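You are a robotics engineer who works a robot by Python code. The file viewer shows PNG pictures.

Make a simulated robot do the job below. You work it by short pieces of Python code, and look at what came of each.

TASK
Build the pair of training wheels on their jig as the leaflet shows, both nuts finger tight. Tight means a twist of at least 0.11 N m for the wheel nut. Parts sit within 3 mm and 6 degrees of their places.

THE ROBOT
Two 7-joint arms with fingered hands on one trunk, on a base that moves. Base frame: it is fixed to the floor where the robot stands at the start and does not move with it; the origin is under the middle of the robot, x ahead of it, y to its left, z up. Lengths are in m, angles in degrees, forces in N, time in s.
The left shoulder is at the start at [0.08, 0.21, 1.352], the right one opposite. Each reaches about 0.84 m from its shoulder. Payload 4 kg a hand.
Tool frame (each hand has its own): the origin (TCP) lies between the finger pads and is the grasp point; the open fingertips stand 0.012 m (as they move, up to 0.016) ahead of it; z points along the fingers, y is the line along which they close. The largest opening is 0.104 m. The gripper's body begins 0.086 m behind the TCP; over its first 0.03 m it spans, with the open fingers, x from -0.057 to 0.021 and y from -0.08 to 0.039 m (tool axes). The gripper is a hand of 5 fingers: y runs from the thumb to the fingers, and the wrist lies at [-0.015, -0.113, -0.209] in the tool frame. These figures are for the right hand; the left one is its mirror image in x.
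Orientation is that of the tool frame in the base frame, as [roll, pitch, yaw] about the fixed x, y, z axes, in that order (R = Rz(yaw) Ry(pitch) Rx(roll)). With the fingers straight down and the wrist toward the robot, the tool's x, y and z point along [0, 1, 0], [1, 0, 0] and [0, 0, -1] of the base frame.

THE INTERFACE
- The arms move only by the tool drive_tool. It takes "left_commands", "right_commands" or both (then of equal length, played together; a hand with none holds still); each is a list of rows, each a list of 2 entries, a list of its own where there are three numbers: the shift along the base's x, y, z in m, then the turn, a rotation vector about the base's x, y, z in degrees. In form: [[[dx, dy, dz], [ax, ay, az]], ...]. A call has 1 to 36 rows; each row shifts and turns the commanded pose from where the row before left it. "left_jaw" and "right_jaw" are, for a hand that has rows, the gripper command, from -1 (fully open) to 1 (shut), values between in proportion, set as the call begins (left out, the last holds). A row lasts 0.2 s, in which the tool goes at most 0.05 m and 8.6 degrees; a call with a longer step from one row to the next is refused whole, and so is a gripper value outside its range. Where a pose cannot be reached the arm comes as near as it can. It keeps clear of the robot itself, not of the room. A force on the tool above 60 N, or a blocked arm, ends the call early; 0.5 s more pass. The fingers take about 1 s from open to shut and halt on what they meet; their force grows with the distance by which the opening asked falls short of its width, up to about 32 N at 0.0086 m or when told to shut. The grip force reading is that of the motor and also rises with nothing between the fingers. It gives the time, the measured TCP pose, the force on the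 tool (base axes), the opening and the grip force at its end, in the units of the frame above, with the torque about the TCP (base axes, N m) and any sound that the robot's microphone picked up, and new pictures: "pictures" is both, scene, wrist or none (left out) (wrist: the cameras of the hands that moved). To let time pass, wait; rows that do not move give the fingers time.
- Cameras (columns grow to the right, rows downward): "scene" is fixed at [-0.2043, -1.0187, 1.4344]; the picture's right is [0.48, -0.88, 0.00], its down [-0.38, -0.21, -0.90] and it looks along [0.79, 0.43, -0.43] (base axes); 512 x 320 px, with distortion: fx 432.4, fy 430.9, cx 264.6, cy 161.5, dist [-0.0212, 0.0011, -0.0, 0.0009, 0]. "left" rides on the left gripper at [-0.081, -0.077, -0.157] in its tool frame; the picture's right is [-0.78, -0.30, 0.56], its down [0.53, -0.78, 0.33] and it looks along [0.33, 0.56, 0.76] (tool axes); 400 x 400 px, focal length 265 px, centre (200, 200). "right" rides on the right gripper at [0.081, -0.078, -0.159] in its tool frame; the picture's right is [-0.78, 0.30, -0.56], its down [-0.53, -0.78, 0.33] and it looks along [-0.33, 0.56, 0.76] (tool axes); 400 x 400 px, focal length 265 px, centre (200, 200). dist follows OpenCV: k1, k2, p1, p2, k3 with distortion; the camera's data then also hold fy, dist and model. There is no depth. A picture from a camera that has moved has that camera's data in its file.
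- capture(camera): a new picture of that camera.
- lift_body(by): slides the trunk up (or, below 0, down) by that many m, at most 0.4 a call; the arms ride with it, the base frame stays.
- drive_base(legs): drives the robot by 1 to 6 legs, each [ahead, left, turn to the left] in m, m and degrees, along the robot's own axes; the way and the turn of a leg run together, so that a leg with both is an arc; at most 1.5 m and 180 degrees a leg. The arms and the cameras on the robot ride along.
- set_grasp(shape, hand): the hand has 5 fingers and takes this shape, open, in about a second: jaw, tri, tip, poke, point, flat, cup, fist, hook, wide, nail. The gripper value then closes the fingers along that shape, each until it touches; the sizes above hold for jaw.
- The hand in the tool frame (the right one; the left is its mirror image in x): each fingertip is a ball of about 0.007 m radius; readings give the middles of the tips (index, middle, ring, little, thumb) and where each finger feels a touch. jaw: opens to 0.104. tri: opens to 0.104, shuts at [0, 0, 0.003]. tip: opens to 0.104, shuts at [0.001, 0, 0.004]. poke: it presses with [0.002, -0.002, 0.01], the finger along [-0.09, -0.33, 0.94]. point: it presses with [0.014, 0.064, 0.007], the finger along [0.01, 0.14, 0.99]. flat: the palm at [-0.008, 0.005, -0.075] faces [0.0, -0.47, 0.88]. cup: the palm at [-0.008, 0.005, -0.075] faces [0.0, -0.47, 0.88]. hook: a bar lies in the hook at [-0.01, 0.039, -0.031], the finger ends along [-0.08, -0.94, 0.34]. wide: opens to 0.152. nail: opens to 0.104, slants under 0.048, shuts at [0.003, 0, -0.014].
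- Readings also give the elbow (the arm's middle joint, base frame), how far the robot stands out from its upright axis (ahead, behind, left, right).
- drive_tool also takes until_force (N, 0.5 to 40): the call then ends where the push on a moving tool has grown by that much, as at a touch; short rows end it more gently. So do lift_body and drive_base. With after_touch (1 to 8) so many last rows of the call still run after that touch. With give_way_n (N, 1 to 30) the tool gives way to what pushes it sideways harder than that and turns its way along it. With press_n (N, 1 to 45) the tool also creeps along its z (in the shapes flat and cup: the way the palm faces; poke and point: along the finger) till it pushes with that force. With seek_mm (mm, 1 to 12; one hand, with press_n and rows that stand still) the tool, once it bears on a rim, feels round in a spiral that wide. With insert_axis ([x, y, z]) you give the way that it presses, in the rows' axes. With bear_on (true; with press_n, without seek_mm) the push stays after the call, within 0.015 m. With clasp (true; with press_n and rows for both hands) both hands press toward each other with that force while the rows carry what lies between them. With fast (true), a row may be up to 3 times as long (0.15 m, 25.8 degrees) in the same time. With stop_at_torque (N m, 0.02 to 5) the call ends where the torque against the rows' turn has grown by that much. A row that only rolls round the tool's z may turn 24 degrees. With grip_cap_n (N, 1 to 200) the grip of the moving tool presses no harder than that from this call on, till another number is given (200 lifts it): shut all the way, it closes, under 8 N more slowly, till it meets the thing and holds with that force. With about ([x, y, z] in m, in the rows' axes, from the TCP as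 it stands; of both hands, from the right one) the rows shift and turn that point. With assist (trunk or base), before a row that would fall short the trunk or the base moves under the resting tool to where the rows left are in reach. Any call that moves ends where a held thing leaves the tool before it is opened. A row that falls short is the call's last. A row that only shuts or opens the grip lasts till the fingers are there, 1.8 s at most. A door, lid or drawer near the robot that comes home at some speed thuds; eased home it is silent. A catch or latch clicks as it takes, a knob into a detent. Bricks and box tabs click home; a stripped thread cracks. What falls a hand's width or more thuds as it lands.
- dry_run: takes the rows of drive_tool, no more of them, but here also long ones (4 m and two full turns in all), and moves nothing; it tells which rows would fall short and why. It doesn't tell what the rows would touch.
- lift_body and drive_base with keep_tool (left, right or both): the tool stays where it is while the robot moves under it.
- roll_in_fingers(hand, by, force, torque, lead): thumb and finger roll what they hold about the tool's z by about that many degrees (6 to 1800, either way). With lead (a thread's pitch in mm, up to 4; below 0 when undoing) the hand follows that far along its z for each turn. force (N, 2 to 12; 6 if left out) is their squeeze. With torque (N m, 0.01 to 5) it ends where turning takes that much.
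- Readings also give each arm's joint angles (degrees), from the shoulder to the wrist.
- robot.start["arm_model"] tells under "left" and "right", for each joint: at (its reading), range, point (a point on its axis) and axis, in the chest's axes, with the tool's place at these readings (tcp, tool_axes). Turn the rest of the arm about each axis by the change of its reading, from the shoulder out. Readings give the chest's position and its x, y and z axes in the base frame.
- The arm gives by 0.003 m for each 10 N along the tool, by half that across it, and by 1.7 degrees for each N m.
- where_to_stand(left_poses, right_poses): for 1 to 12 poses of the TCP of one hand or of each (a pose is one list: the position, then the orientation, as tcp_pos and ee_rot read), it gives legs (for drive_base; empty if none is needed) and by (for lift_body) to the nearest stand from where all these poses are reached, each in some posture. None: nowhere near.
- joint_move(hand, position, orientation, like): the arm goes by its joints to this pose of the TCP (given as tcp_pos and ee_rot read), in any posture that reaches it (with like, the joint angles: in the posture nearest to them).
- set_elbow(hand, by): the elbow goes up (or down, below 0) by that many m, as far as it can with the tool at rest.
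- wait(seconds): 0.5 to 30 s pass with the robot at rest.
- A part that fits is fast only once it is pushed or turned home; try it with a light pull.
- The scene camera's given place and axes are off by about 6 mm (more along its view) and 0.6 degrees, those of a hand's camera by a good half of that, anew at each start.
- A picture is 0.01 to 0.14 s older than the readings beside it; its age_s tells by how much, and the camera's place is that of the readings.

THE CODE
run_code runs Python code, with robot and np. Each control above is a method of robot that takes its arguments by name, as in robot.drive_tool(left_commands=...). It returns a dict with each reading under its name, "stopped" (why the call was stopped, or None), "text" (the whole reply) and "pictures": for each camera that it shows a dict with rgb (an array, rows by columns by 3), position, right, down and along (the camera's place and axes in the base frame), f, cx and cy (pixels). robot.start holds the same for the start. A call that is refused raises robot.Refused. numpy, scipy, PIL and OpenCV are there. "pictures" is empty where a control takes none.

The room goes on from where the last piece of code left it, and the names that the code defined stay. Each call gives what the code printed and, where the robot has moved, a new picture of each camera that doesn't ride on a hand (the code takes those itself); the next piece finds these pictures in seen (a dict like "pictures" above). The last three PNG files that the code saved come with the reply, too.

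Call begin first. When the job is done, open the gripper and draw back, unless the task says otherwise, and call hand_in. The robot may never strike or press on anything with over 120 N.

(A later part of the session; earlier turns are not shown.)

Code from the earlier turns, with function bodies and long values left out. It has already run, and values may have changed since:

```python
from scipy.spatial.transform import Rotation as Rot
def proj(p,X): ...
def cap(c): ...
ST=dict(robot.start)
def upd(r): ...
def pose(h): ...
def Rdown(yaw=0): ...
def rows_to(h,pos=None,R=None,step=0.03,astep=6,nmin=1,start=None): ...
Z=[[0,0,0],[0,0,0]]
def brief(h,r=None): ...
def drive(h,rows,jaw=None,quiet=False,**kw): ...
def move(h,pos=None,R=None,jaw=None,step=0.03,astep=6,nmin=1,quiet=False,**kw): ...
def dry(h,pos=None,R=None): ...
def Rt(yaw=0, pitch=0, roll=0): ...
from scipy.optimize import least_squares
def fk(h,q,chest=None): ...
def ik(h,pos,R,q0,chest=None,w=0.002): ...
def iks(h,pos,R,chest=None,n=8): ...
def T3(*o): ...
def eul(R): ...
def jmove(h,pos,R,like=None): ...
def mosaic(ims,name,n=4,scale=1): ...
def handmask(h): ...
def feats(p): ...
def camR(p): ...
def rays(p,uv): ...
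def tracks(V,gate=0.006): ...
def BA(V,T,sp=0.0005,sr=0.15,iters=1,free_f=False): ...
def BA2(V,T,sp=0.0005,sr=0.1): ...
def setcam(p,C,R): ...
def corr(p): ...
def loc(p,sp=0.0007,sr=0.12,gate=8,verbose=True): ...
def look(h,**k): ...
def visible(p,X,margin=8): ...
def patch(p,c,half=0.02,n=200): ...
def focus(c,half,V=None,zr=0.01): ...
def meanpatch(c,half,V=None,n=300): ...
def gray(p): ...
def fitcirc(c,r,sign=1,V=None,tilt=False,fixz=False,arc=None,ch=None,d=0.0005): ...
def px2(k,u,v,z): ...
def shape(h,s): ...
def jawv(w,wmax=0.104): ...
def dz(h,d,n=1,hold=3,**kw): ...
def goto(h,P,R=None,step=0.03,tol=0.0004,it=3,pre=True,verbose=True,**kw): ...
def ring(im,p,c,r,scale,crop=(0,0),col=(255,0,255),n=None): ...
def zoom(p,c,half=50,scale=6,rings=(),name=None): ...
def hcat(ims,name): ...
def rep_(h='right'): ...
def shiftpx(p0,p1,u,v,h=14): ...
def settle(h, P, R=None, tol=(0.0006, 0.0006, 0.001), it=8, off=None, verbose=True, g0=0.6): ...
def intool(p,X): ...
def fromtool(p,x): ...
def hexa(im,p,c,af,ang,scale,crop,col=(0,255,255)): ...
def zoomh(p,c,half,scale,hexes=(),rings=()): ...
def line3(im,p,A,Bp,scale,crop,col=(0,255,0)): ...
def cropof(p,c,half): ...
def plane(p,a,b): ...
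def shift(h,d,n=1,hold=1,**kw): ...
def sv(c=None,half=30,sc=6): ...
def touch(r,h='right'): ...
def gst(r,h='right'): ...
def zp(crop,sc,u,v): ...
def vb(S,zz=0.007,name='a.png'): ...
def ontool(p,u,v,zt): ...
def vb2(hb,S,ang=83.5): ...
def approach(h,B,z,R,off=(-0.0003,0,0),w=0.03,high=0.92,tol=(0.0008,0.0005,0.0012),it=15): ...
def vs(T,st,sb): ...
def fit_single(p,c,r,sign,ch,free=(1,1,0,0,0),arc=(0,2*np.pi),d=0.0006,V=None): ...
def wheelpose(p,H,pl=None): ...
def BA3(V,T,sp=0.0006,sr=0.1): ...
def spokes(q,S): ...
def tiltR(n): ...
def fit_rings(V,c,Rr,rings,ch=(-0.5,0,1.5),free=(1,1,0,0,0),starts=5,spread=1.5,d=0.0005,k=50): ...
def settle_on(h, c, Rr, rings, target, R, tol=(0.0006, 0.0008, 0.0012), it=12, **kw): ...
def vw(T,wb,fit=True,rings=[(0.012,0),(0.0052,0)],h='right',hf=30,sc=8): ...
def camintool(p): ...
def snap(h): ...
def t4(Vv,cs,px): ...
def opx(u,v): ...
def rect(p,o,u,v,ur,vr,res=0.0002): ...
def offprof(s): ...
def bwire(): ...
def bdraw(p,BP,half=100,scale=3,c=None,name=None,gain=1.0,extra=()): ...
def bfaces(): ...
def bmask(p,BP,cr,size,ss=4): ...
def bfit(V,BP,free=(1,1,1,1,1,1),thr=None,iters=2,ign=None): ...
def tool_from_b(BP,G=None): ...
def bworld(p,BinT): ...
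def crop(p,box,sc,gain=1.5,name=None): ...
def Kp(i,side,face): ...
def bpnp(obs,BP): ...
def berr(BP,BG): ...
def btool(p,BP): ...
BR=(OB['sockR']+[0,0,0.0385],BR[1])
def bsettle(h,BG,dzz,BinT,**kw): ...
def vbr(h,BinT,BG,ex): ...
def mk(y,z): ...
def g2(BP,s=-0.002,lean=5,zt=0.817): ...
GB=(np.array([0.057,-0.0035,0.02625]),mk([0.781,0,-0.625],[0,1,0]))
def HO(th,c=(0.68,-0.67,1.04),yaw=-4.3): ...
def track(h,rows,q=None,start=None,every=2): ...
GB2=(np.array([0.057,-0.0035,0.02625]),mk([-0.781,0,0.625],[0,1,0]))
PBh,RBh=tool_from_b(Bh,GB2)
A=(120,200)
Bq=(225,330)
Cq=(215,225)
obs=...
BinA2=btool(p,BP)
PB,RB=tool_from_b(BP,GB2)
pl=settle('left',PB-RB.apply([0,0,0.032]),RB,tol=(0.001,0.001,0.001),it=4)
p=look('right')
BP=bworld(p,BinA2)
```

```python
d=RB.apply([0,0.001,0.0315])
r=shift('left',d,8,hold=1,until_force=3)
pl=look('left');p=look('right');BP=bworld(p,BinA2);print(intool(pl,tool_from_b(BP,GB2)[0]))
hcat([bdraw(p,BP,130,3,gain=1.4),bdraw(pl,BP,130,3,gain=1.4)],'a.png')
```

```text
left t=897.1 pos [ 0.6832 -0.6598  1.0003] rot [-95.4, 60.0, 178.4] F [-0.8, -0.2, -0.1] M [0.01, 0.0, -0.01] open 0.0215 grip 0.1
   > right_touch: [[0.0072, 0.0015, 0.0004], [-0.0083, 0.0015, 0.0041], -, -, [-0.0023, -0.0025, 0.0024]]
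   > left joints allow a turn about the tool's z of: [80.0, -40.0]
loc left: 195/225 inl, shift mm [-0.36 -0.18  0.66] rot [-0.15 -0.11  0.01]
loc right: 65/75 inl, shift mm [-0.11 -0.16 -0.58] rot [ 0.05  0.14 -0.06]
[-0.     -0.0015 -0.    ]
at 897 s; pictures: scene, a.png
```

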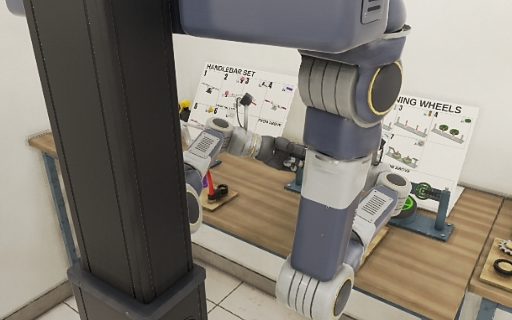

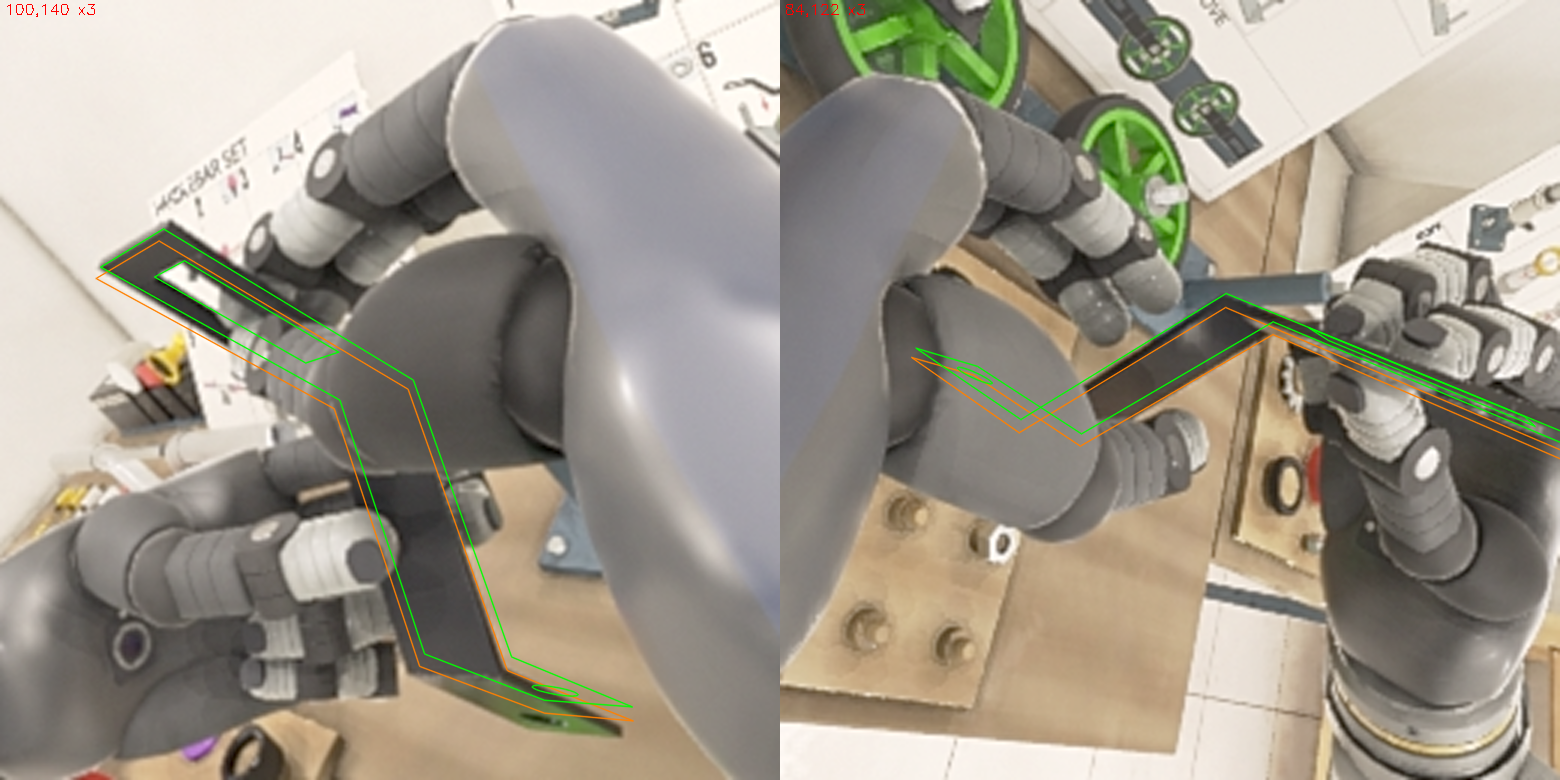

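```python
r=drive('left',[Z]*3,jaw=1,grip_cap_n=7);gst(r,'left')
r=drive('left',[Z]*3,jaw=1,grip_cap_n=14);gst(r,'left');print(ST['left_fingertips'])
pl=look('left');p=look('right');BinB=(GB2[1].inv().apply(-GB2[0]),GB2[1].inv());BP=bworld(pl,BinB)
hcat([bdraw(p,BP,130,3,gain=1.4),bdraw(pl,BP,130,3,gain=1.4)],'a.png')
```

```text
left t=898.8 pos [ 0.6831 -0.6596  1.0005] rot [-95.6, 60.0, 178.2] F [-0.3, 0.1, 0.0] M [0.02, 0.01, -0.03] open 0.0001 grip 7.1
   > left_mean force: [-0.15, 0.07, 0.21]
   > left_touch: [[-0.009, -0.0001, 0.0033], [0.0089, 0.0015, 0.004], -, -, [0.0002, -0.0019, 0.004]]
   > right_mean force: [0.39, -0.01, -1.43]
   > right_touch: [[0.0071, 0.0009, 0.0004], [-0.0076, 0.0012, 0.0041], -, -, [-0.0022, -0.0022, 0.0018]]
   > left joints allow a turn about the tool's z of: [80.0, -40.0]
  t 898.8 open 0.0001 grip 7.1 tips [-0.0085, 0.0064, 0.0035] [0.0003, -0.0084, 0.003] ['left_touch: [[-0.009, -0.0001, 0.0033], [0.0089, 0.0015, 0.004], -, -, [0.0002, -0.0019, 0.004]]'] ['left_mean force: [-0.15, 0.07, 0.21]']
left t=899.7 pos [ 0.6831 -0.6598  1.0006] rot [-95.6, 60.1, 178.2] F [-0.7, -1.1, 1.3] M [0.0, -0.06, 0.02] open 0.0000 grip 13.5
   > left_mean force: [-0.64, -0.98, 1.07]
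   > left_touch: [[-0.0076, 0.0008, 0.0031], [0.0098, 0.0009, 0.0039], -, -, [-0.0001, -0.0019, 0.0027]]
   > right_mean force: [0.63, 0.75, -2.22]
   > right_touch: [[0.0077, 0.0004, 0.0014], [-0.0086, 0.0014, 0.0027], -, -, [-0.0019, -0.0022, 0.0022]]
   > left joints allow a turn about the tool's z of: [80.0, -40.0]
  t 899.7 open 0.0 grip 13.5 tips [-0.0068, 0.0047, 0.0027] [-0.0002, -0.0068, 0.0029] ['left_touch: [[-0.0076, 0.0008, 0.0031], [0.0098, 0.0009, 0.0039], -, -, [-0.0001, -0.0019, 0.0027]]'] ['left_mean force: [-0.64, -0.98, 1.07]']
[[-0.0068, 0.0047, 0.0027], [0.0089, 0.0047, 0.0043], [0.0245, -0.005, -0.0656], [0.0369, -0.0059, -0.0698], [-0.0002, -0.0068, 0.0029]]
loc left: 202/236 inl, shift mm [-0.4  -0.49  0.78] rot [-0.14 -0.1  -0.04]
loc right: 69/74 inl, shift mm [ 0.05 -0.01 -0.57] rot [ 0.03  0.13 -0.06]
at 900 s; pictures: scene, a.png
```

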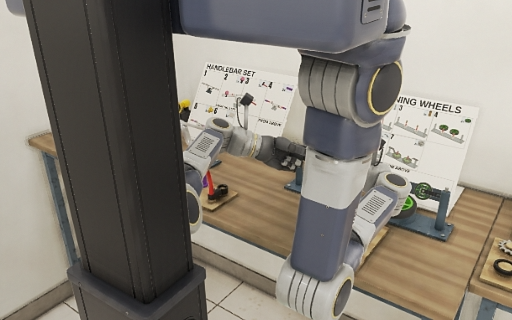

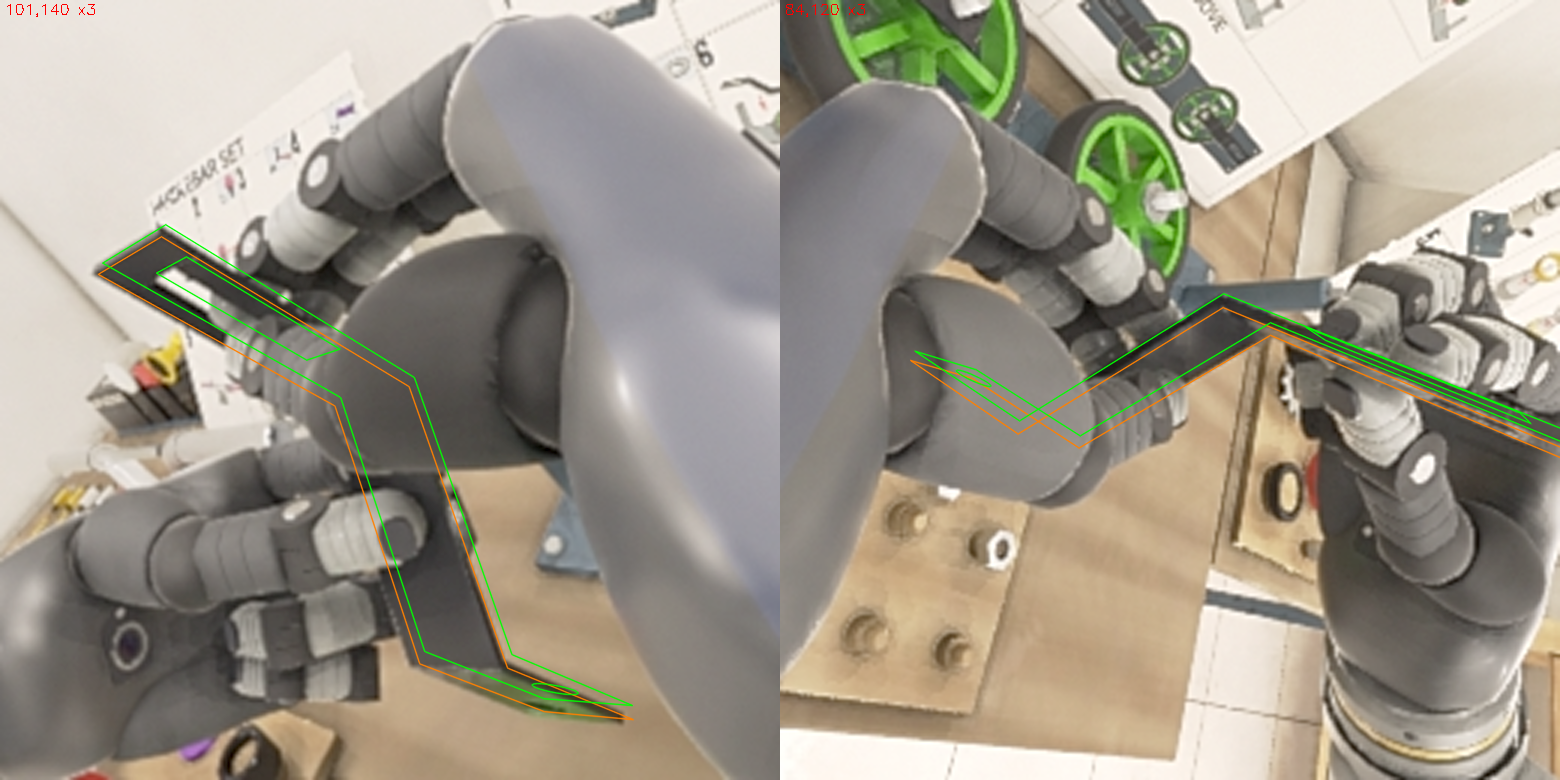

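```python
r=drive('right',[Z]*4,jaw=jawv(0.022));gst(r);gst(r,'left')
Pr,Rr_=pose('right')
r=shift('right',Rr_.apply([0,0,-0.05]),6,hold=1,until_force=4);gst(r,'left')
pl=look('left');p=look('right');BP=bworld(pl,BinB)
hcat([bdraw(p,BP,130,3,gain=1.4),bdraw(pl,BP,130,3,gain=1.4)],'a.png')
```

```text
right t=902.5 pos [ 0.6862 -0.6657  1.0603] rot [89.4, -72.1, 176.1] F [-0.5, 0.6, -0.9] M [-0.06, -0.01, -0.01] open 0.0214 grip 0.1
   > left_mean force: [-0.04, -0.09, 0.24]
   > left_touch: [[-0.0091, 0.0019, 0.0039], [0.0087, 0.0014, 0.0043], -, -, [0.0014, -0.0016, 0.0032]]
   > right_mean force: [0.13, 0.15, -0.48]
   > right joints allow a turn about the tool's z of: [190.0, -140.0]
  t 902.5 open 0.0214 grip 0.1 tips [0.0092, 0.0171, 0.0044] [-0.0008, -0.0193, 0.003] [] ['right_mean force: [0.13, 0.15, -0.48]']
  t 902.5 open 0.0 grip 13.9 tips [-0.0074, 0.0061, 0.0047] [0.0003, -0.0071, 0.0013] ['left_touch: [[-0.0091, 0.0019, 0.0039], [0.0087, 0.0014, 0.0043], -, -, [0.0014, -0.0016, 0.0032]]'] ['left_mean force: [-0.04, -0.09, 0.24]']
right t=905.0 pos [ 0.6826 -0.7168  1.0591] rot [89.5, -72.1, 175.8] F [-0.8, 0.7, 0.0] M [0.03, 0.01, -0.02] open 0.0214 grip 0.0
   > left_touch: [[-0.0092, 0.0026, 0.0039], [0.0095, 0.0021, 0.0038], -, -, [0.0011, -0.0023, 0.0027]]
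   > right joints allow a turn about the tool's z of: [210.0, -140.0]
  t 905.0 open 0.0 grip 14.0 tips [-0.0074, 0.0061, 0.0047] [0.0005, -0.0072, 0.0038] ['left_touch: [[-0.0092, 0.0026, 0.0039], [0.0095, 0.0021, 0.0038], -, -, [0.0011, -0.0023, 0.0027]]'] []
loc left: 204/233 inl, shift mm [-0.58 -0.53  0.7 ] rot [-0.12 -0.12 -0.01]
loc right: 78/93 inl, shift mm [-0.58  0.12  0.08] rot [0.06 0.02 0.09]
at 905 s; pictures: scene, a.png
```

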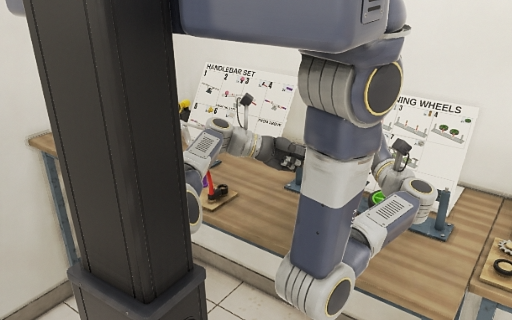

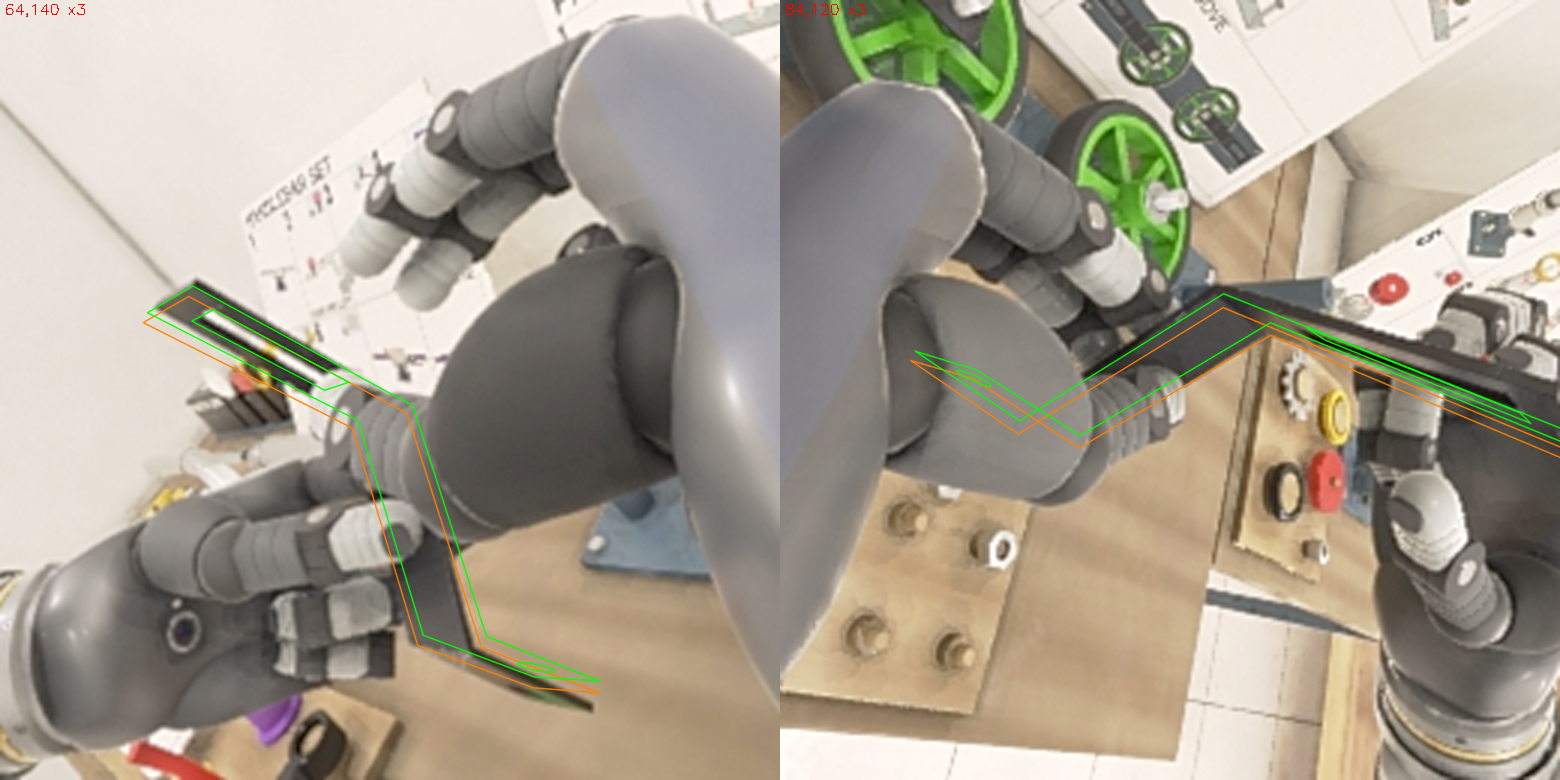

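```python
d=dry('right',[0.66,-0.88,1.08],Rt(20))
if 'every row' in d['text']: move('right',[0.66,-0.88,1.08],Rt(20))
print(ST['right_joint angles'],ST['right_elbow'])
def Raz(phi): return mk([np.cos(np.radians(phi)),np.sin(np.radians(phi)),0],[0,0,-1])
Rs=Raz(30)
rows=rows_to('left',[0.69,-0.60,0.95],Rs,0.05,8)+rows_to('left',[0.69,-0.57,0.82],Rs,0.05,8,start=(np.array([0.69,-0.60,0.95]),Rs))
print(robot.dry_run(left_commands=rows)['text'])
iks('left',[0.69,-0.57,0.817],Rs,n=4);print();iks('left',[0.69,-0.57,0.817],Raz(-150),n=4)
```

```text
every row is in reach
right fingertips at the last pose, as now bent (base frame): [[0.675, -0.867, 1.075], [0.679, -0.884, 1.075], [0.659, -0.906, 1.134], [0.661, -0.917, 1.141], [0.641, -0.884, 1.077]]
right t=908.5 pos [ 0.6608 -0.8796  1.0806] rot [-179.7, -0.2, 103.5] F [-0.3, 0.0, 0.3] M [-0.03, -0.02, 0.0] open 0.0214 grip 0.0
   > left_touch: [[-0.0099, 0.0006, 0.0037], [0.0086, 0.0008, 0.0035], -, -, [0.0011, -0.0017, 0.003]]
   > right joints allow a turn about the tool's z of: [20.0, -200.0]
[26.8, 28.6, -16.6, 123.2, 26.6, -113.8, -8.8] [0.4184, -0.9192, 1.0215]
every row is in reach
left fingertips at the last pose, as now bent (base frame): [[0.699, -0.573, 0.815], [0.689, -0.558, 0.815], [0.673, -0.55, 0.884], [0.666, -0.54, 0.89], [0.683, -0.572, 0.817]]
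[ 79. -25. -88.  88. -54. -62.  52.] elbow [ 0.2909 -0.5476  1.0228]
[-40.   5.   7.  88. -35. -78.  70.] elbow [ 0.3456 -0.4338  0.9932]

[ 20.  60. -97.  47. -75.  83.  58.] elbow [ 0.5903 -0.3416  1.1451]
at 909 s; pictures: scene
```

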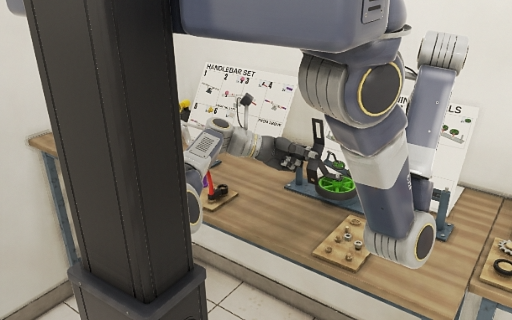

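```python
r=move('left',[0.69,-0.60,0.97],Rs,step=0.015,astep=4);gst(r,'left');print(ST['left_joint angles'],ST['left_elbow'])
r=move('left',[0.69,-0.57,0.875],Rs,step=0.015);gst(r,'left')
pl=look('left');p=look('right');BP=bworld(pl,BinB)
hcat([bdraw(pl,BP,150,3,gain=1.4),bdraw(p,BP,75,6,gain=1.4)],'a.png')
```

```text
left t=913.4 pos [ 0.6895 -0.5985  0.9686] rot [179.9, 0.0, 120.0] F [-0.6, 0.2, 0.5] M [0.01, -0.01, 0.03] open 0.0000 grip 14.1
   > left_touch: [[-0.0072, 0.0009, 0.0041], [0.0091, 0.0009, 0.0047], -, -, [0.001, -0.0022, 0.0033]]
   > left joints allow a turn about the tool's z of: [70.0, -60.0]
  t 913.4 open 0.0 grip 14.1 tips [-0.0074, 0.0061, 0.0047] [0.0009, -0.0068, 0.0016] ['left_touch: [[-0.0072, 0.0009, 0.0041], [0.0091, 0.0009, 0.0047], -, -, [0.001, -0.0022, 0.0033]]'] []
[92.2, -32.9, -113.6, 103.9, -58.2, -86.4, 40.0] [0.3206, -0.5851, 1.0389]
left t=915.1 pos [ 0.6901 -0.5702  0.8734] rot [-180.0, 0.1, 120.0] F [0.6, -0.1, -0.4] M [0.0, -0.02, -0.04] open 0.0000 grip 14.0
   > left_touch: [[-0.0082, 0.0014, 0.0024], [0.0093, 0.0017, 0.0034], -, -, [0.0006, -0.002, 0.0032]]
   > left joints allow a turn about the tool's z of: [260.0, -60.0]
  t 915.1 open 0.0 grip 14.0 tips [-0.0085, 0.0067, 0.0032] [0.0009, -0.0068, 0.0016] ['left_touch: [[-0.0082, 0.0014, 0.0024], [0.0093, 0.0017, 0.0034], -, -, [0.0006, -0.002, 0.0032]]'] []
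loc: few matches 2
loc right: 155/180 inl, shift mm [ 0.45 -0.03  0.12] rot [ 0.   -0.04 -0.  ]
at 915 s; pictures: scene, a.png
```

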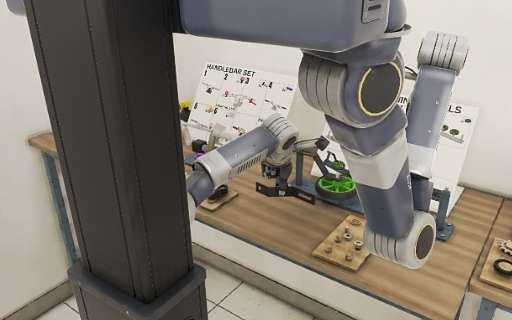

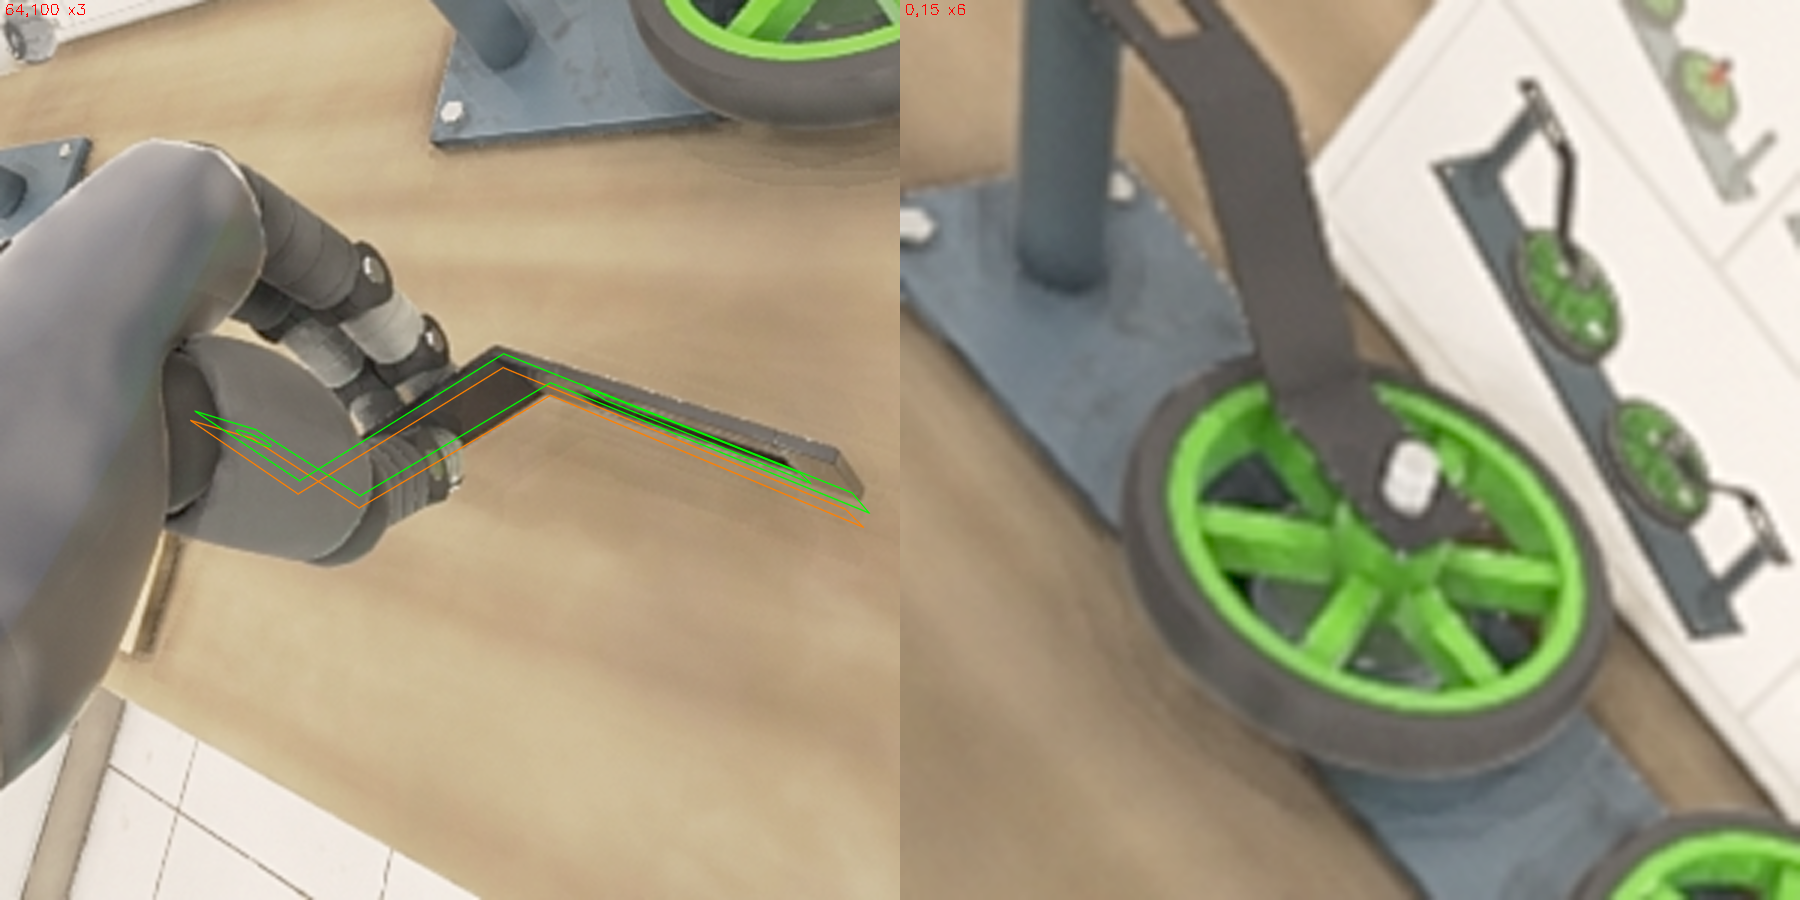

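```python
A=(64,100)
obs=[(pl,Kp(2,-1,1),zp(A,3,497,345)),(pl,Kp(2,1,-1),zp(A,3,550,397)),(pl,Kp(3,-1,1),zp(A,3,836,447)),(pl,Kp(3,-1,-1),zp(A,3,835,462)),(pl,Kp(3,1,-1),zp(A,3,862,501))]
def bpnp_rot(obs,BP,piv):
    o,R=BP
    def un(x): dR=Rot.from_rotvec(x[3:],degrees=True);return piv+x[:3]/1000+dR.apply(o-piv),dR*R
    def res(x):
        o2,R2=un(x);return np.concatenate([proj(q,o2+R2.apply(K))-np.array(uv) for q,K,uv in obs]+[x[:3]*0.6,x[3:]*0.02])
    s=least_squares(res,np.zeros(6));print('pnp',np.round(s.x,2),'res',np.round(s.fun[:-6].reshape(-1,2),1).tolist());return un(s.x)
BP=bpnp_rot(obs,BP,fromtool(pl,[0,0,0.0035]));BinB2=btool(pl,BP)
print('y_b',BP[1].apply([0,1,0]),[np.round((BP[0]+BP[1].apply(Kp(i,1,-1)))[2]-fromtool(pl,[0,0,0])[2],4) for i in range(4)])
bdraw(pl,BP,150,3,gain=1.4,name='a.png');
```

```text
pnp [-0.44  0.41 -0.51 -3.51  5.97  3.23] res [[0.1, 0.0], [-0.4, -0.2], [0.8, -0.3], [-0.8, 0.2], [0.2, 0.2]]
y_b [-0.1008 -0.0665 -0.9927] [np.float64(-0.0215), np.float64(-0.0167), np.float64(-0.0167), np.float64(-0.0098)]
at 915 s; pictures: a.png
```

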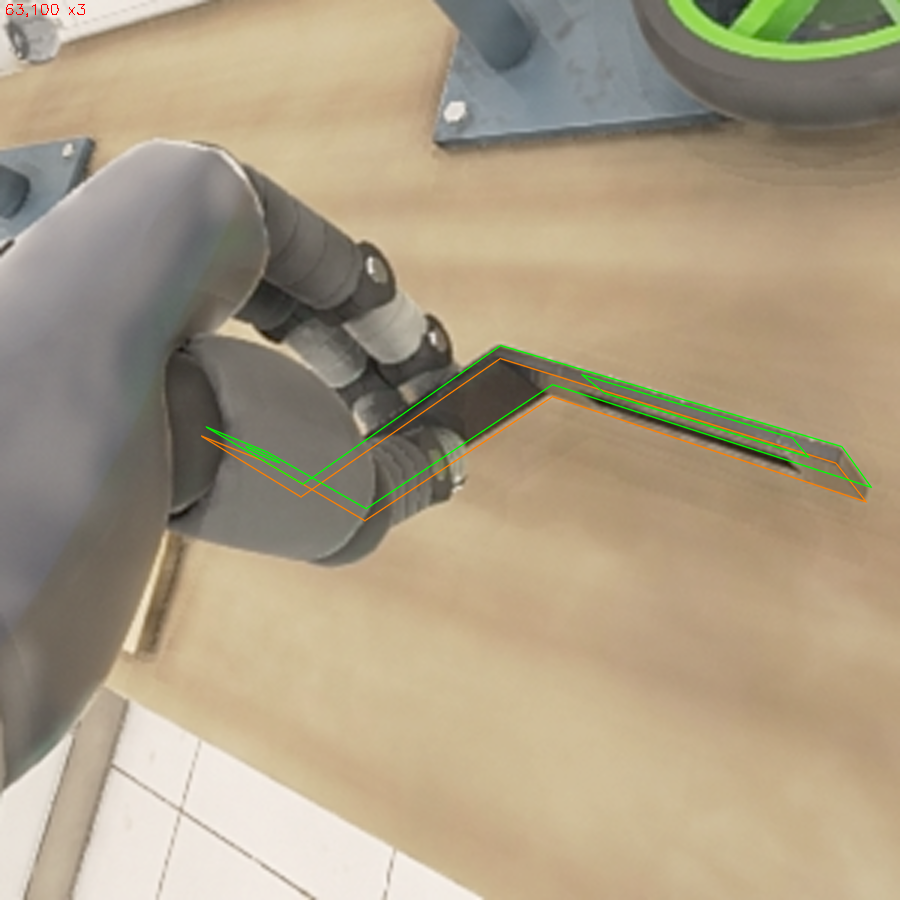

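```python
yb=BP[1].apply([0,-1,0]);dR=Rot.from_rotvec(np.cross(yb,[0,0,1]));Rl=dR*pose('left')[1]
r=move('left',[0.69,-0.57,0.828],Rl,step=0.01,astep=3)
r=drive('left',[[[0,0,-0.001],[0,0,0]]]*13,until_force=2.5)
r=drive('left',[Z]*3);gst(r,'left')
pl=look('left');BP=bworld(pl,BinB2);print(BP[0],[np.round((BP[0]+BP[1].apply(Kp(i,1,-1)))[2],4) for i in range(4)])
im0=bdraw(pl,BP,150,2,gain=1.4)
if ST['left_tcp_pos'][2]<0.821:
    r=drive('left',[Z]*4,jaw=jawv(0.02));gst(r,'left')
    r=dz('left',0.06,7,hold=1)
pl=look('left');hcat([im0,bdraw(pl,BP,150,2,gain=1.4)],'a.png')
```

```text
left t=916.6 pos [ 0.6887 -0.5706  0.8298] rot [173.2, 0.0, 119.9] F [-0.5, 0.4, -1.1] M [0.04, 0.01, -0.01] open 0.0000 grip 14.0
   > left_touch: [[-0.0096, 0.0007, 0.0024], [0.006, -0.0009, 0.0041], -, -, [0.001, -0.0026, 0.0025]]
   > left joints allow a turn about the tool's z of: [110.0, -60.0]
left t=919.6 pos [ 0.6899 -0.5705  0.8176] rot [173.2, -0.1, 119.9] F [0.1, -0.7, 0.3] M [-0.01, 0.02, 0.0] open 0.0000 grip 14.1
   > left_touch: [[-0.0109, 0.002, 0.0033], [0.0087, -0.0002, 0.003], -, -, [0.0006, -0.0021, 0.0028]]
   > left joints allow a turn about the tool's z of: [110.0, -60.0]
left t=920.2 pos [ 0.6899 -0.5704  0.8178] rot [173.2, -0.1, 119.9] F [-0.3, 0.3, 0.1] M [-0.02, 0.0, 0.05] open 0.0000 grip 14.1
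   > left_mean force: [0.26, -0.03, -0.05]
   > left_touch: [[-0.0102, 0.0009, 0.004], [0.0091, -0.0002, 0.0033], -, -, [0.0011, -0.0021, 0.0027]]
   > right_mean force: [0.09, -0.34, 0.02]
   > left joints allow a turn about the tool's z of: [110.0, -60.0]
  t 920.2 open 0.0 grip 14.1 tips [-0.0085, 0.0065, 0.0039] [0.0009, -0.0068, 0.0034] ['left_touch: [[-0.0102, 0.0009, 0.004], [0.0091, -0.0002, 0.0033], -, -, [0.0011, -0.0021, 0.0027]]'] ['left_mean force: [0.26, -0.03, -0.05]']
loc: few matches 1
[ 0.6823 -0.5075  0.8123] [np.float64(0.7993), np.float64(0.7995), np.float64(0.7997), np.float64(0.8)]
left t=922.0 pos [ 0.6898 -0.5704  0.818 ] rot [173.2, -0.1, 119.9] F [0.3, -0.5, 0.6] M [-0.02, 0.01, -0.03] open 0.0203 grip 0.0
   > left_mean force: [0.1, -0.17, -0.25]
   > right_mean force: [-0.08, 0.09, 0.03]
   > left joints allow a turn about the tool's z of: [110.0, -60.0]
  t 922.0 open 0.0203 grip 0.0 tips [-0.0081, 0.0169, 0.0038] [-0.0002, -0.018, 0.0029] [] ['left_mean force: [0.1, -0.17, -0.25]']
left t=923.8 pos [ 0.6897 -0.5711  0.8782] rot [173.2, -0.2, 119.9] F [-0.6, 0.0, -0.1] M [-0.02, -0.01, 0.01] open 0.0204 grip 0.0
   > left joints allow a turn about the tool's z of: [270.0, -70.0]
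loc left: 4/7 inl, shift mm [-0.31 -0.2  -0.25] rot [-0.03  0.07 -0.01]
at 924 s; pictures: scene, a.png
```

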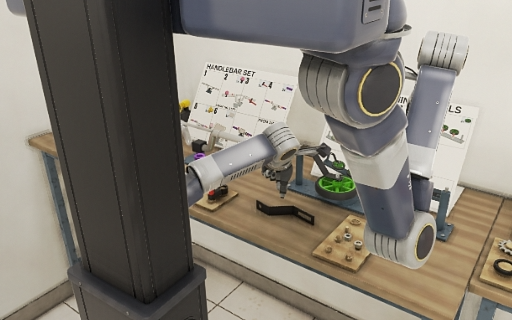

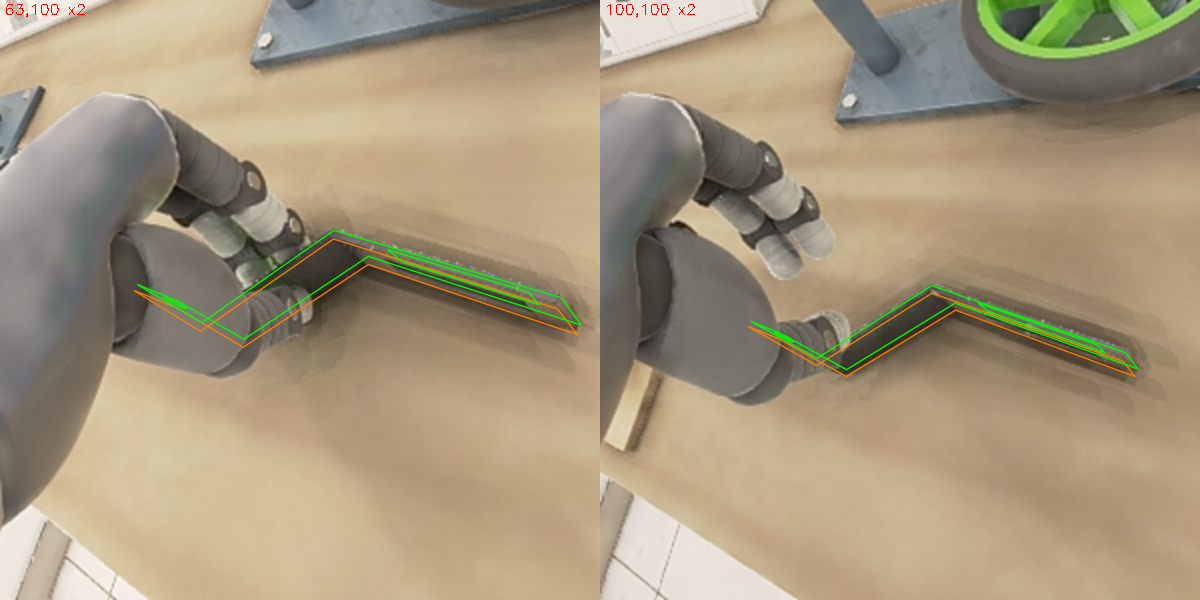

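```python
def onedge(BP):
    a=BP[1].apply([1,0,0]);a[2]=0;a/=np.linalg.norm(a);yb=np.array([0,0,np.sign(BP[1].apply([0,1,0])[2])])
    return np.r_[BP[0][:2],0.8135],Rot.from_matrix(np.c_[a,yb,np.cross(a,yb)])
BT1=onedge(BP);Vs3=[]
for phi,z in ((-15,0.92),(-60,0.92),(-105,0.92),(-150,0.91)):
    r=move('left',[0.69,-0.57,z],Raz(phi),astep=7,quiet=True);print(ST['left_joint angles'],ST['left_elbow'],r['stopped']);Vs3.append(look('left'))
BT1=bfit(Vs3,BT1,free=(1,1,0,0,0,1))
hcat([bdraw(q,BT1,120,2,gain=1.4) for q in Vs3],'a.png')
PB,RB=tool_from_b(BT1,GB);print(PB,RB.apply([0,1,0]))
```

```text
[62.0, 9.1, -85.2, 111.5, -0.2, -76.1, 15.5] [0.3544, -0.3803, 0.9984] None
loc left: 100/121 inl, shift mm [-0.44 -0.01 -0.51] rot [ 0.05  0.09 -0.02]
[60.0, 30.0, -81.4, 103.1, 47.1, -71.9, -26.6] [0.4089, -0.2992, 1.0353] None
loc left: 172/208 inl, shift mm [-0.25 -0.28  0.02] rot [-0.08 -0.02 -0.06]
[43.9, 46.3, -75.5, 84.0, 79.3, -82.5, -69.5] [0.4971, -0.2792, 1.087] None
loc left: 5/6 inl, shift mm [ 0.31 -0.54 -0.12] rot [-0.04  0.01  0.15]
[25.6, 57.1, -76.1, 63.8, 89.3, -99.0, -108.6] [0.5705, -0.3204, 1.1261] None
loc: few matches 0
bfit [-1.85 -0.36  0.58] -5602
[ 0.6876 -0.5702  0.817 ] [-0.8315 -0.5555  0.    ]
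at 931 s; pictures: scene, a.png
```

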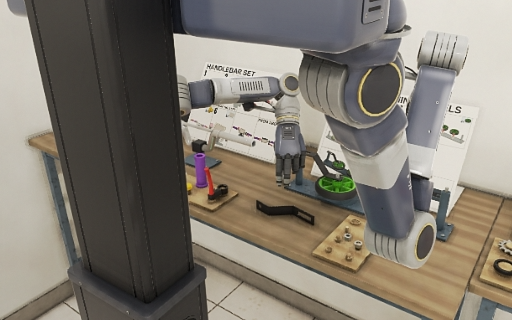

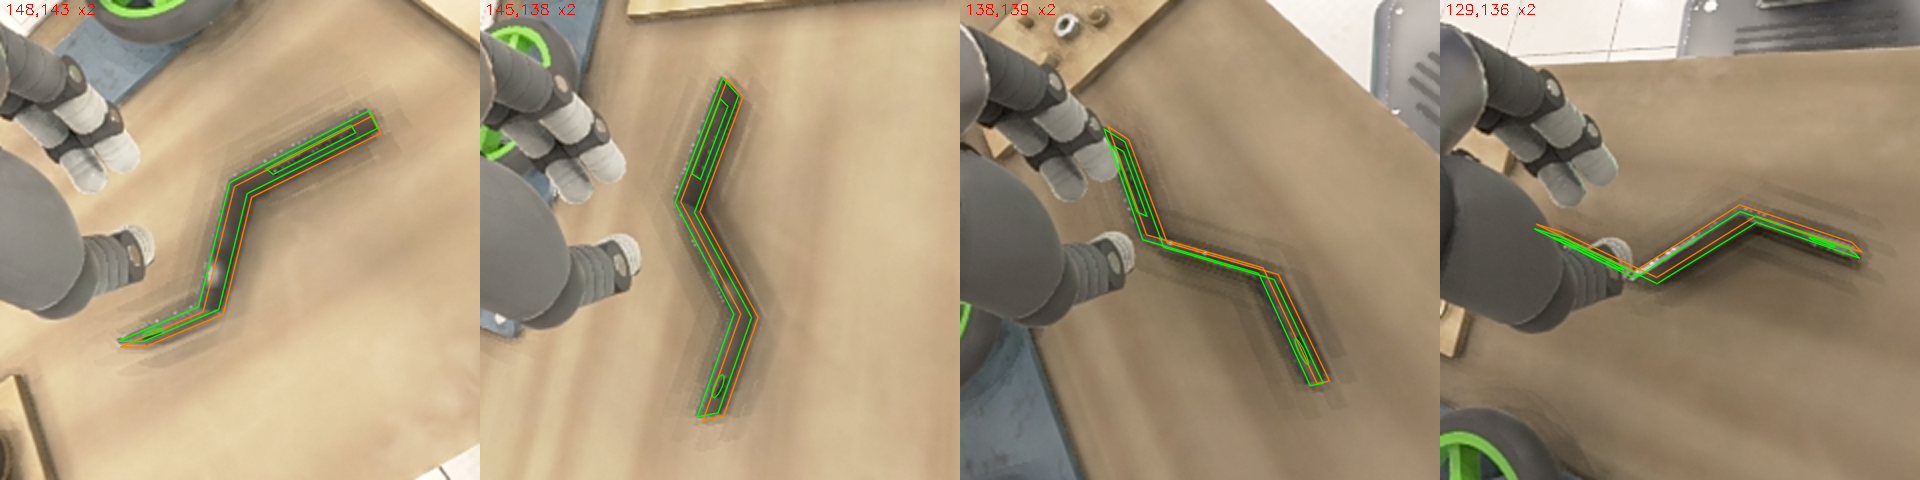

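```python
PB=PB+[0.0012,0.0002,0]
r=move('left',PB+[0,0,0.035],RB,step=0.01)
pl=look('left');im0=bdraw(pl,BT1,120,3,gain=1.4)
e=PB-pose('left')[0];print(e)
r=shift('left',e,8,hold=1,until_force=3)
pl=look('left');print(fromtool(pl,[0,0,0])-PB)
hcat([im0,bdraw(pl,BT1,120,3,gain=1.4)],'a.png')
```

```text
left t=932.7 pos [ 0.6882 -0.5693  0.8514] rot [180.0, 0.3, -56.3] F [0.2, -0.7, -0.1] M [0.02, -0.02, -0.01] open 0.0204 grip 0.0
   > left joints allow a turn about the tool's z of: [80.0, -230.0]
loc: few matches 0
[ 0.0006 -0.0007 -0.0344]
left t=934.7 pos [ 0.6888 -0.5705  0.8167] rot [180.0, 0.2, -56.3] F [-0.2, 0.0, -1.1] M [0.0, -0.05, -0.01] open 0.0204 grip 0.2
   > left joints allow a turn about the tool's z of: [70.0, -230.0]
loc: few matches 0
[ 0.0012 -0.001  -0.0004]
at 935 s; pictures: scene, a.png
```

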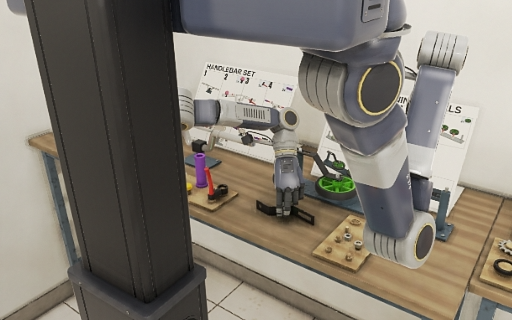

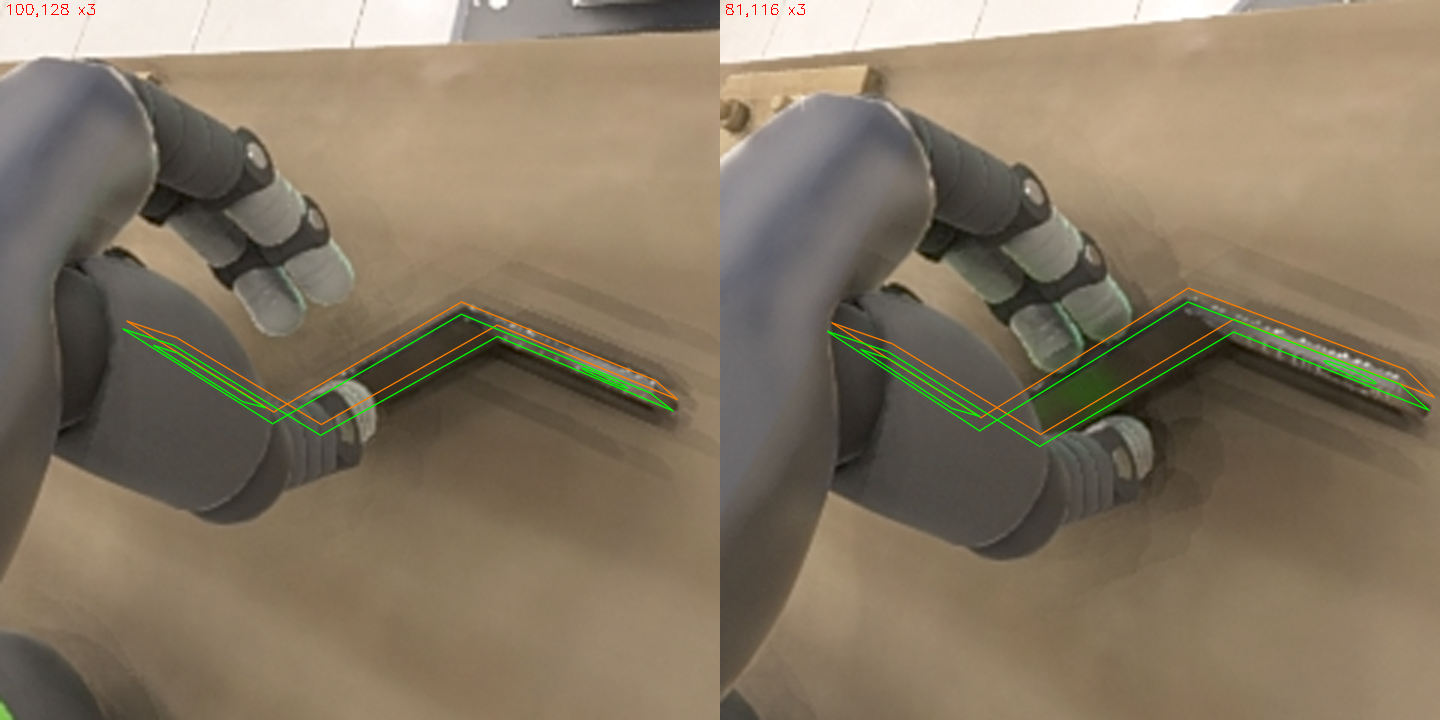

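```python
r=drive('left',[Z]*3,jaw=1,grip_cap_n=7);gst(r,'left')
r=drive('left',[Z]*3,jaw=1,grip_cap_n=14);gst(r,'left');print(ST['left_fingertips'])
r=dz('left',0.03,6,hold=2);r=dz('left',0.11,8,hold=1);gst(r,'left')
pl=look('left');BinB=(GB[1].inv().apply(-GB[0]),GB[1].inv());BP=bworld(pl,BinB);bdraw(pl,BP,130,3,gain=1.4,name='a.png')
Pf,Rf=tool_from_b(BR,GB)
print(ST['left_joint angles'])
rows=rows_to('left',[0.72,-0.60,1.0],Rf,0.05,8);print(robot.dry_run(left_commands=rows)['text']);track('left',rows);
```

```text
left t=936.4 pos [ 0.6887 -0.5701  0.8168] rot [180.0, 0.2, -56.3] F [-1.1, 0.0, -0.8] M [0.0, 0.02, 0.03] open 0.0003 grip 6.9
   > left_mean force: [-0.01, -0.09, 0.32]
   > left_touch: [[-0.0079, -0.0001, 0.0038], [0.0093, 0.0004, 0.0043], -, -, [-0.0003, -0.0033, 0.0034]]
   > right_mean force: [0.01, -0.14, 0.02]
   > left joints allow a turn about the tool's z of: [70.0, -230.0]
  t 936.4 open 0.0003 grip 6.9 tips [-0.0096, 0.0044, 0.0042] [0.0001, -0.0079, 0.0027] ['left_touch: [[-0.0079, -0.0001, 0.0038], [0.0093, 0.0004, 0.0043], -, -, [-0.0003, -0.0033, 0.0034]]'] ['left_mean force: [-0.01, -0.09, 0.32]']
left t=937.3 pos [ 0.6886 -0.5701  0.8167] rot [180.0, 0.2, -56.3] F [0.1, -0.4, -0.2] M [0.01, -0.01, 0.03] open 0.0003 grip 13.7
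   > left_mean force: [0.01, 0.28, 0.23]
   > left_touch: [[-0.0087, 0.0005, 0.004], [0.0094, -0.0004, 0.0042], -, -, [0.0002, -0.0027, 0.0031]]
   > right_mean force: [0.35, 0.06, 0.32]
   > left joints allow a turn about the tool's z of: [70.0, -230.0]
  t 937.3 open 0.0003 grip 13.7 tips [-0.0096, 0.0044, 0.0042] [0.0011, -0.0069, 0.0029] ['left_touch: [[-0.0087, 0.0005, 0.004], [0.0094, -0.0004, 0.0042], -, -, [0.0002, -0.0027, 0.0031]]'] ['left_mean force: [0.01, 0.28, 0.23]']
[[-0.0096, 0.0044, 0.0042], [0.0088, 0.0041, 0.0044], [0.0253, -0.0051, -0.0647], [0.0378, -0.0065, -0.0714], [0.0011, -0.0069, 0.0029]]
left t=939.1 pos [ 0.6895 -0.5704  0.8481] rot [180.0, 0.3, -56.3] F [0.3, -0.4, -1.5] M [-0.01, 0.01, 0.01] open 0.0003 grip 14.3
   > left_mean force: [-0.02, -0.19, -0.86]
   > left_touch: [[-0.0088, 0.0008, 0.0027], [0.0086, 0.001, 0.0039], -, -, [0.0004, -0.0014, 0.0028]]
   > right_mean force: [-0.14, 0.07, -0.44]
   > left joints allow a turn about the tool's z of: [80.0, -230.0]
left t=941.1 pos [ 0.6884 -0.5704  0.9569] rot [180.0, 0.2, -56.3] F [0.9, 0.1, -0.3] M [-0.02, -0.03, 0.02] open 0.0003 grip 14.2
   > left_touch: [[-0.0089, 0.001, 0.0025], [0.0089, 0.0015, 0.0041], -, -, [0.0012, -0.0019, 0.0027]]
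   > left joints allow a turn about the tool's z of: [90.0, -180.0]
  t 941.1 open 0.0003 grip 14.2 tips [-0.0096, 0.0044, 0.0042] [0.0004, -0.0068, 0.0027] ['left_touch: [[-0.0089, 0.001, 0.0025], [0.0089, 0.0015, 0.0041], -, -, [0.0012, -0.0019, 0.0027]]'] []
loc: few matches 0
[27.3, 59.8, -72.9, 69.6, 92.1, -102.1, -100.2]
every row is in reach
left fingertips at the last pose, as now bent (base frame): [[0.724, -0.599, 0.99], [0.723, -0.611, 1.005], [0.653, -0.606, 1.023], [0.647, -0.611, 1.034], [0.722, -0.596, 1.005]]
0 [  33.   71.  -91.   77.  104.  -85. -101.] e0.00 tcp [ 0.69 -0.57  0.96] elb [ 0.59 -0.28  1.2 ] wr [ 0.77 -0.52  1.18] cam [ 0.69 -0.46  1.12]
2 [ 41.  69. -91.  92.  91. -75. -96.] e0.00 tcp [ 0.7  -0.58  0.97] elb [ 0.56 -0.25  1.19] wr [ 0.71 -0.51  1.19] cam [ 0.65 -0.46  1.11]
4 [ 47.  64. -93. 104.  74. -67. -92.] e0.00 tcp [ 0.7  -0.58  0.97] elb [ 0.53 -0.23  1.17] wr [ 0.66 -0.5   1.19] cam [ 0.62 -0.45  1.1 ]
6 [ 55.  55. -97. 114.  52. -61. -90.] e0.00 tcp [ 0.71 -0.59  0.98] elb [ 0.49 -0.22  1.13] wr [ 0.61 -0.5   1.18] cam [ 0.6  -0.46  1.07]
8 [  63.   52. -109.  119.   29.  -49.  -84.] e0.00 tcp [ 0.71 -0.59  0.99] elb [ 0.45 -0.22  1.11] wr [ 0.56 -0.49  1.15] cam [ 0.58 -0.46  1.04]
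10 [  65.   54. -124.  118.   -8.  -38.  -58.] e0.00 tcp [ 0.72 -0.6   1.  ] elb [ 0.45 -0.21  1.13] wr [ 0.53 -0.5   1.11] cam [ 0.57 -0.47  1.  ]
11 [  64.   53. -129.  116.  -29.  -38.  -43.] e0.00 tcp [ 0.72 -0.6   1.  ] elb [ 0.46 -0.21  1.13] wr [ 0.52 -0.5   1.08] cam [ 0.57 -0.47  0.99]
at 941 s; pictures: scene, a.png
```

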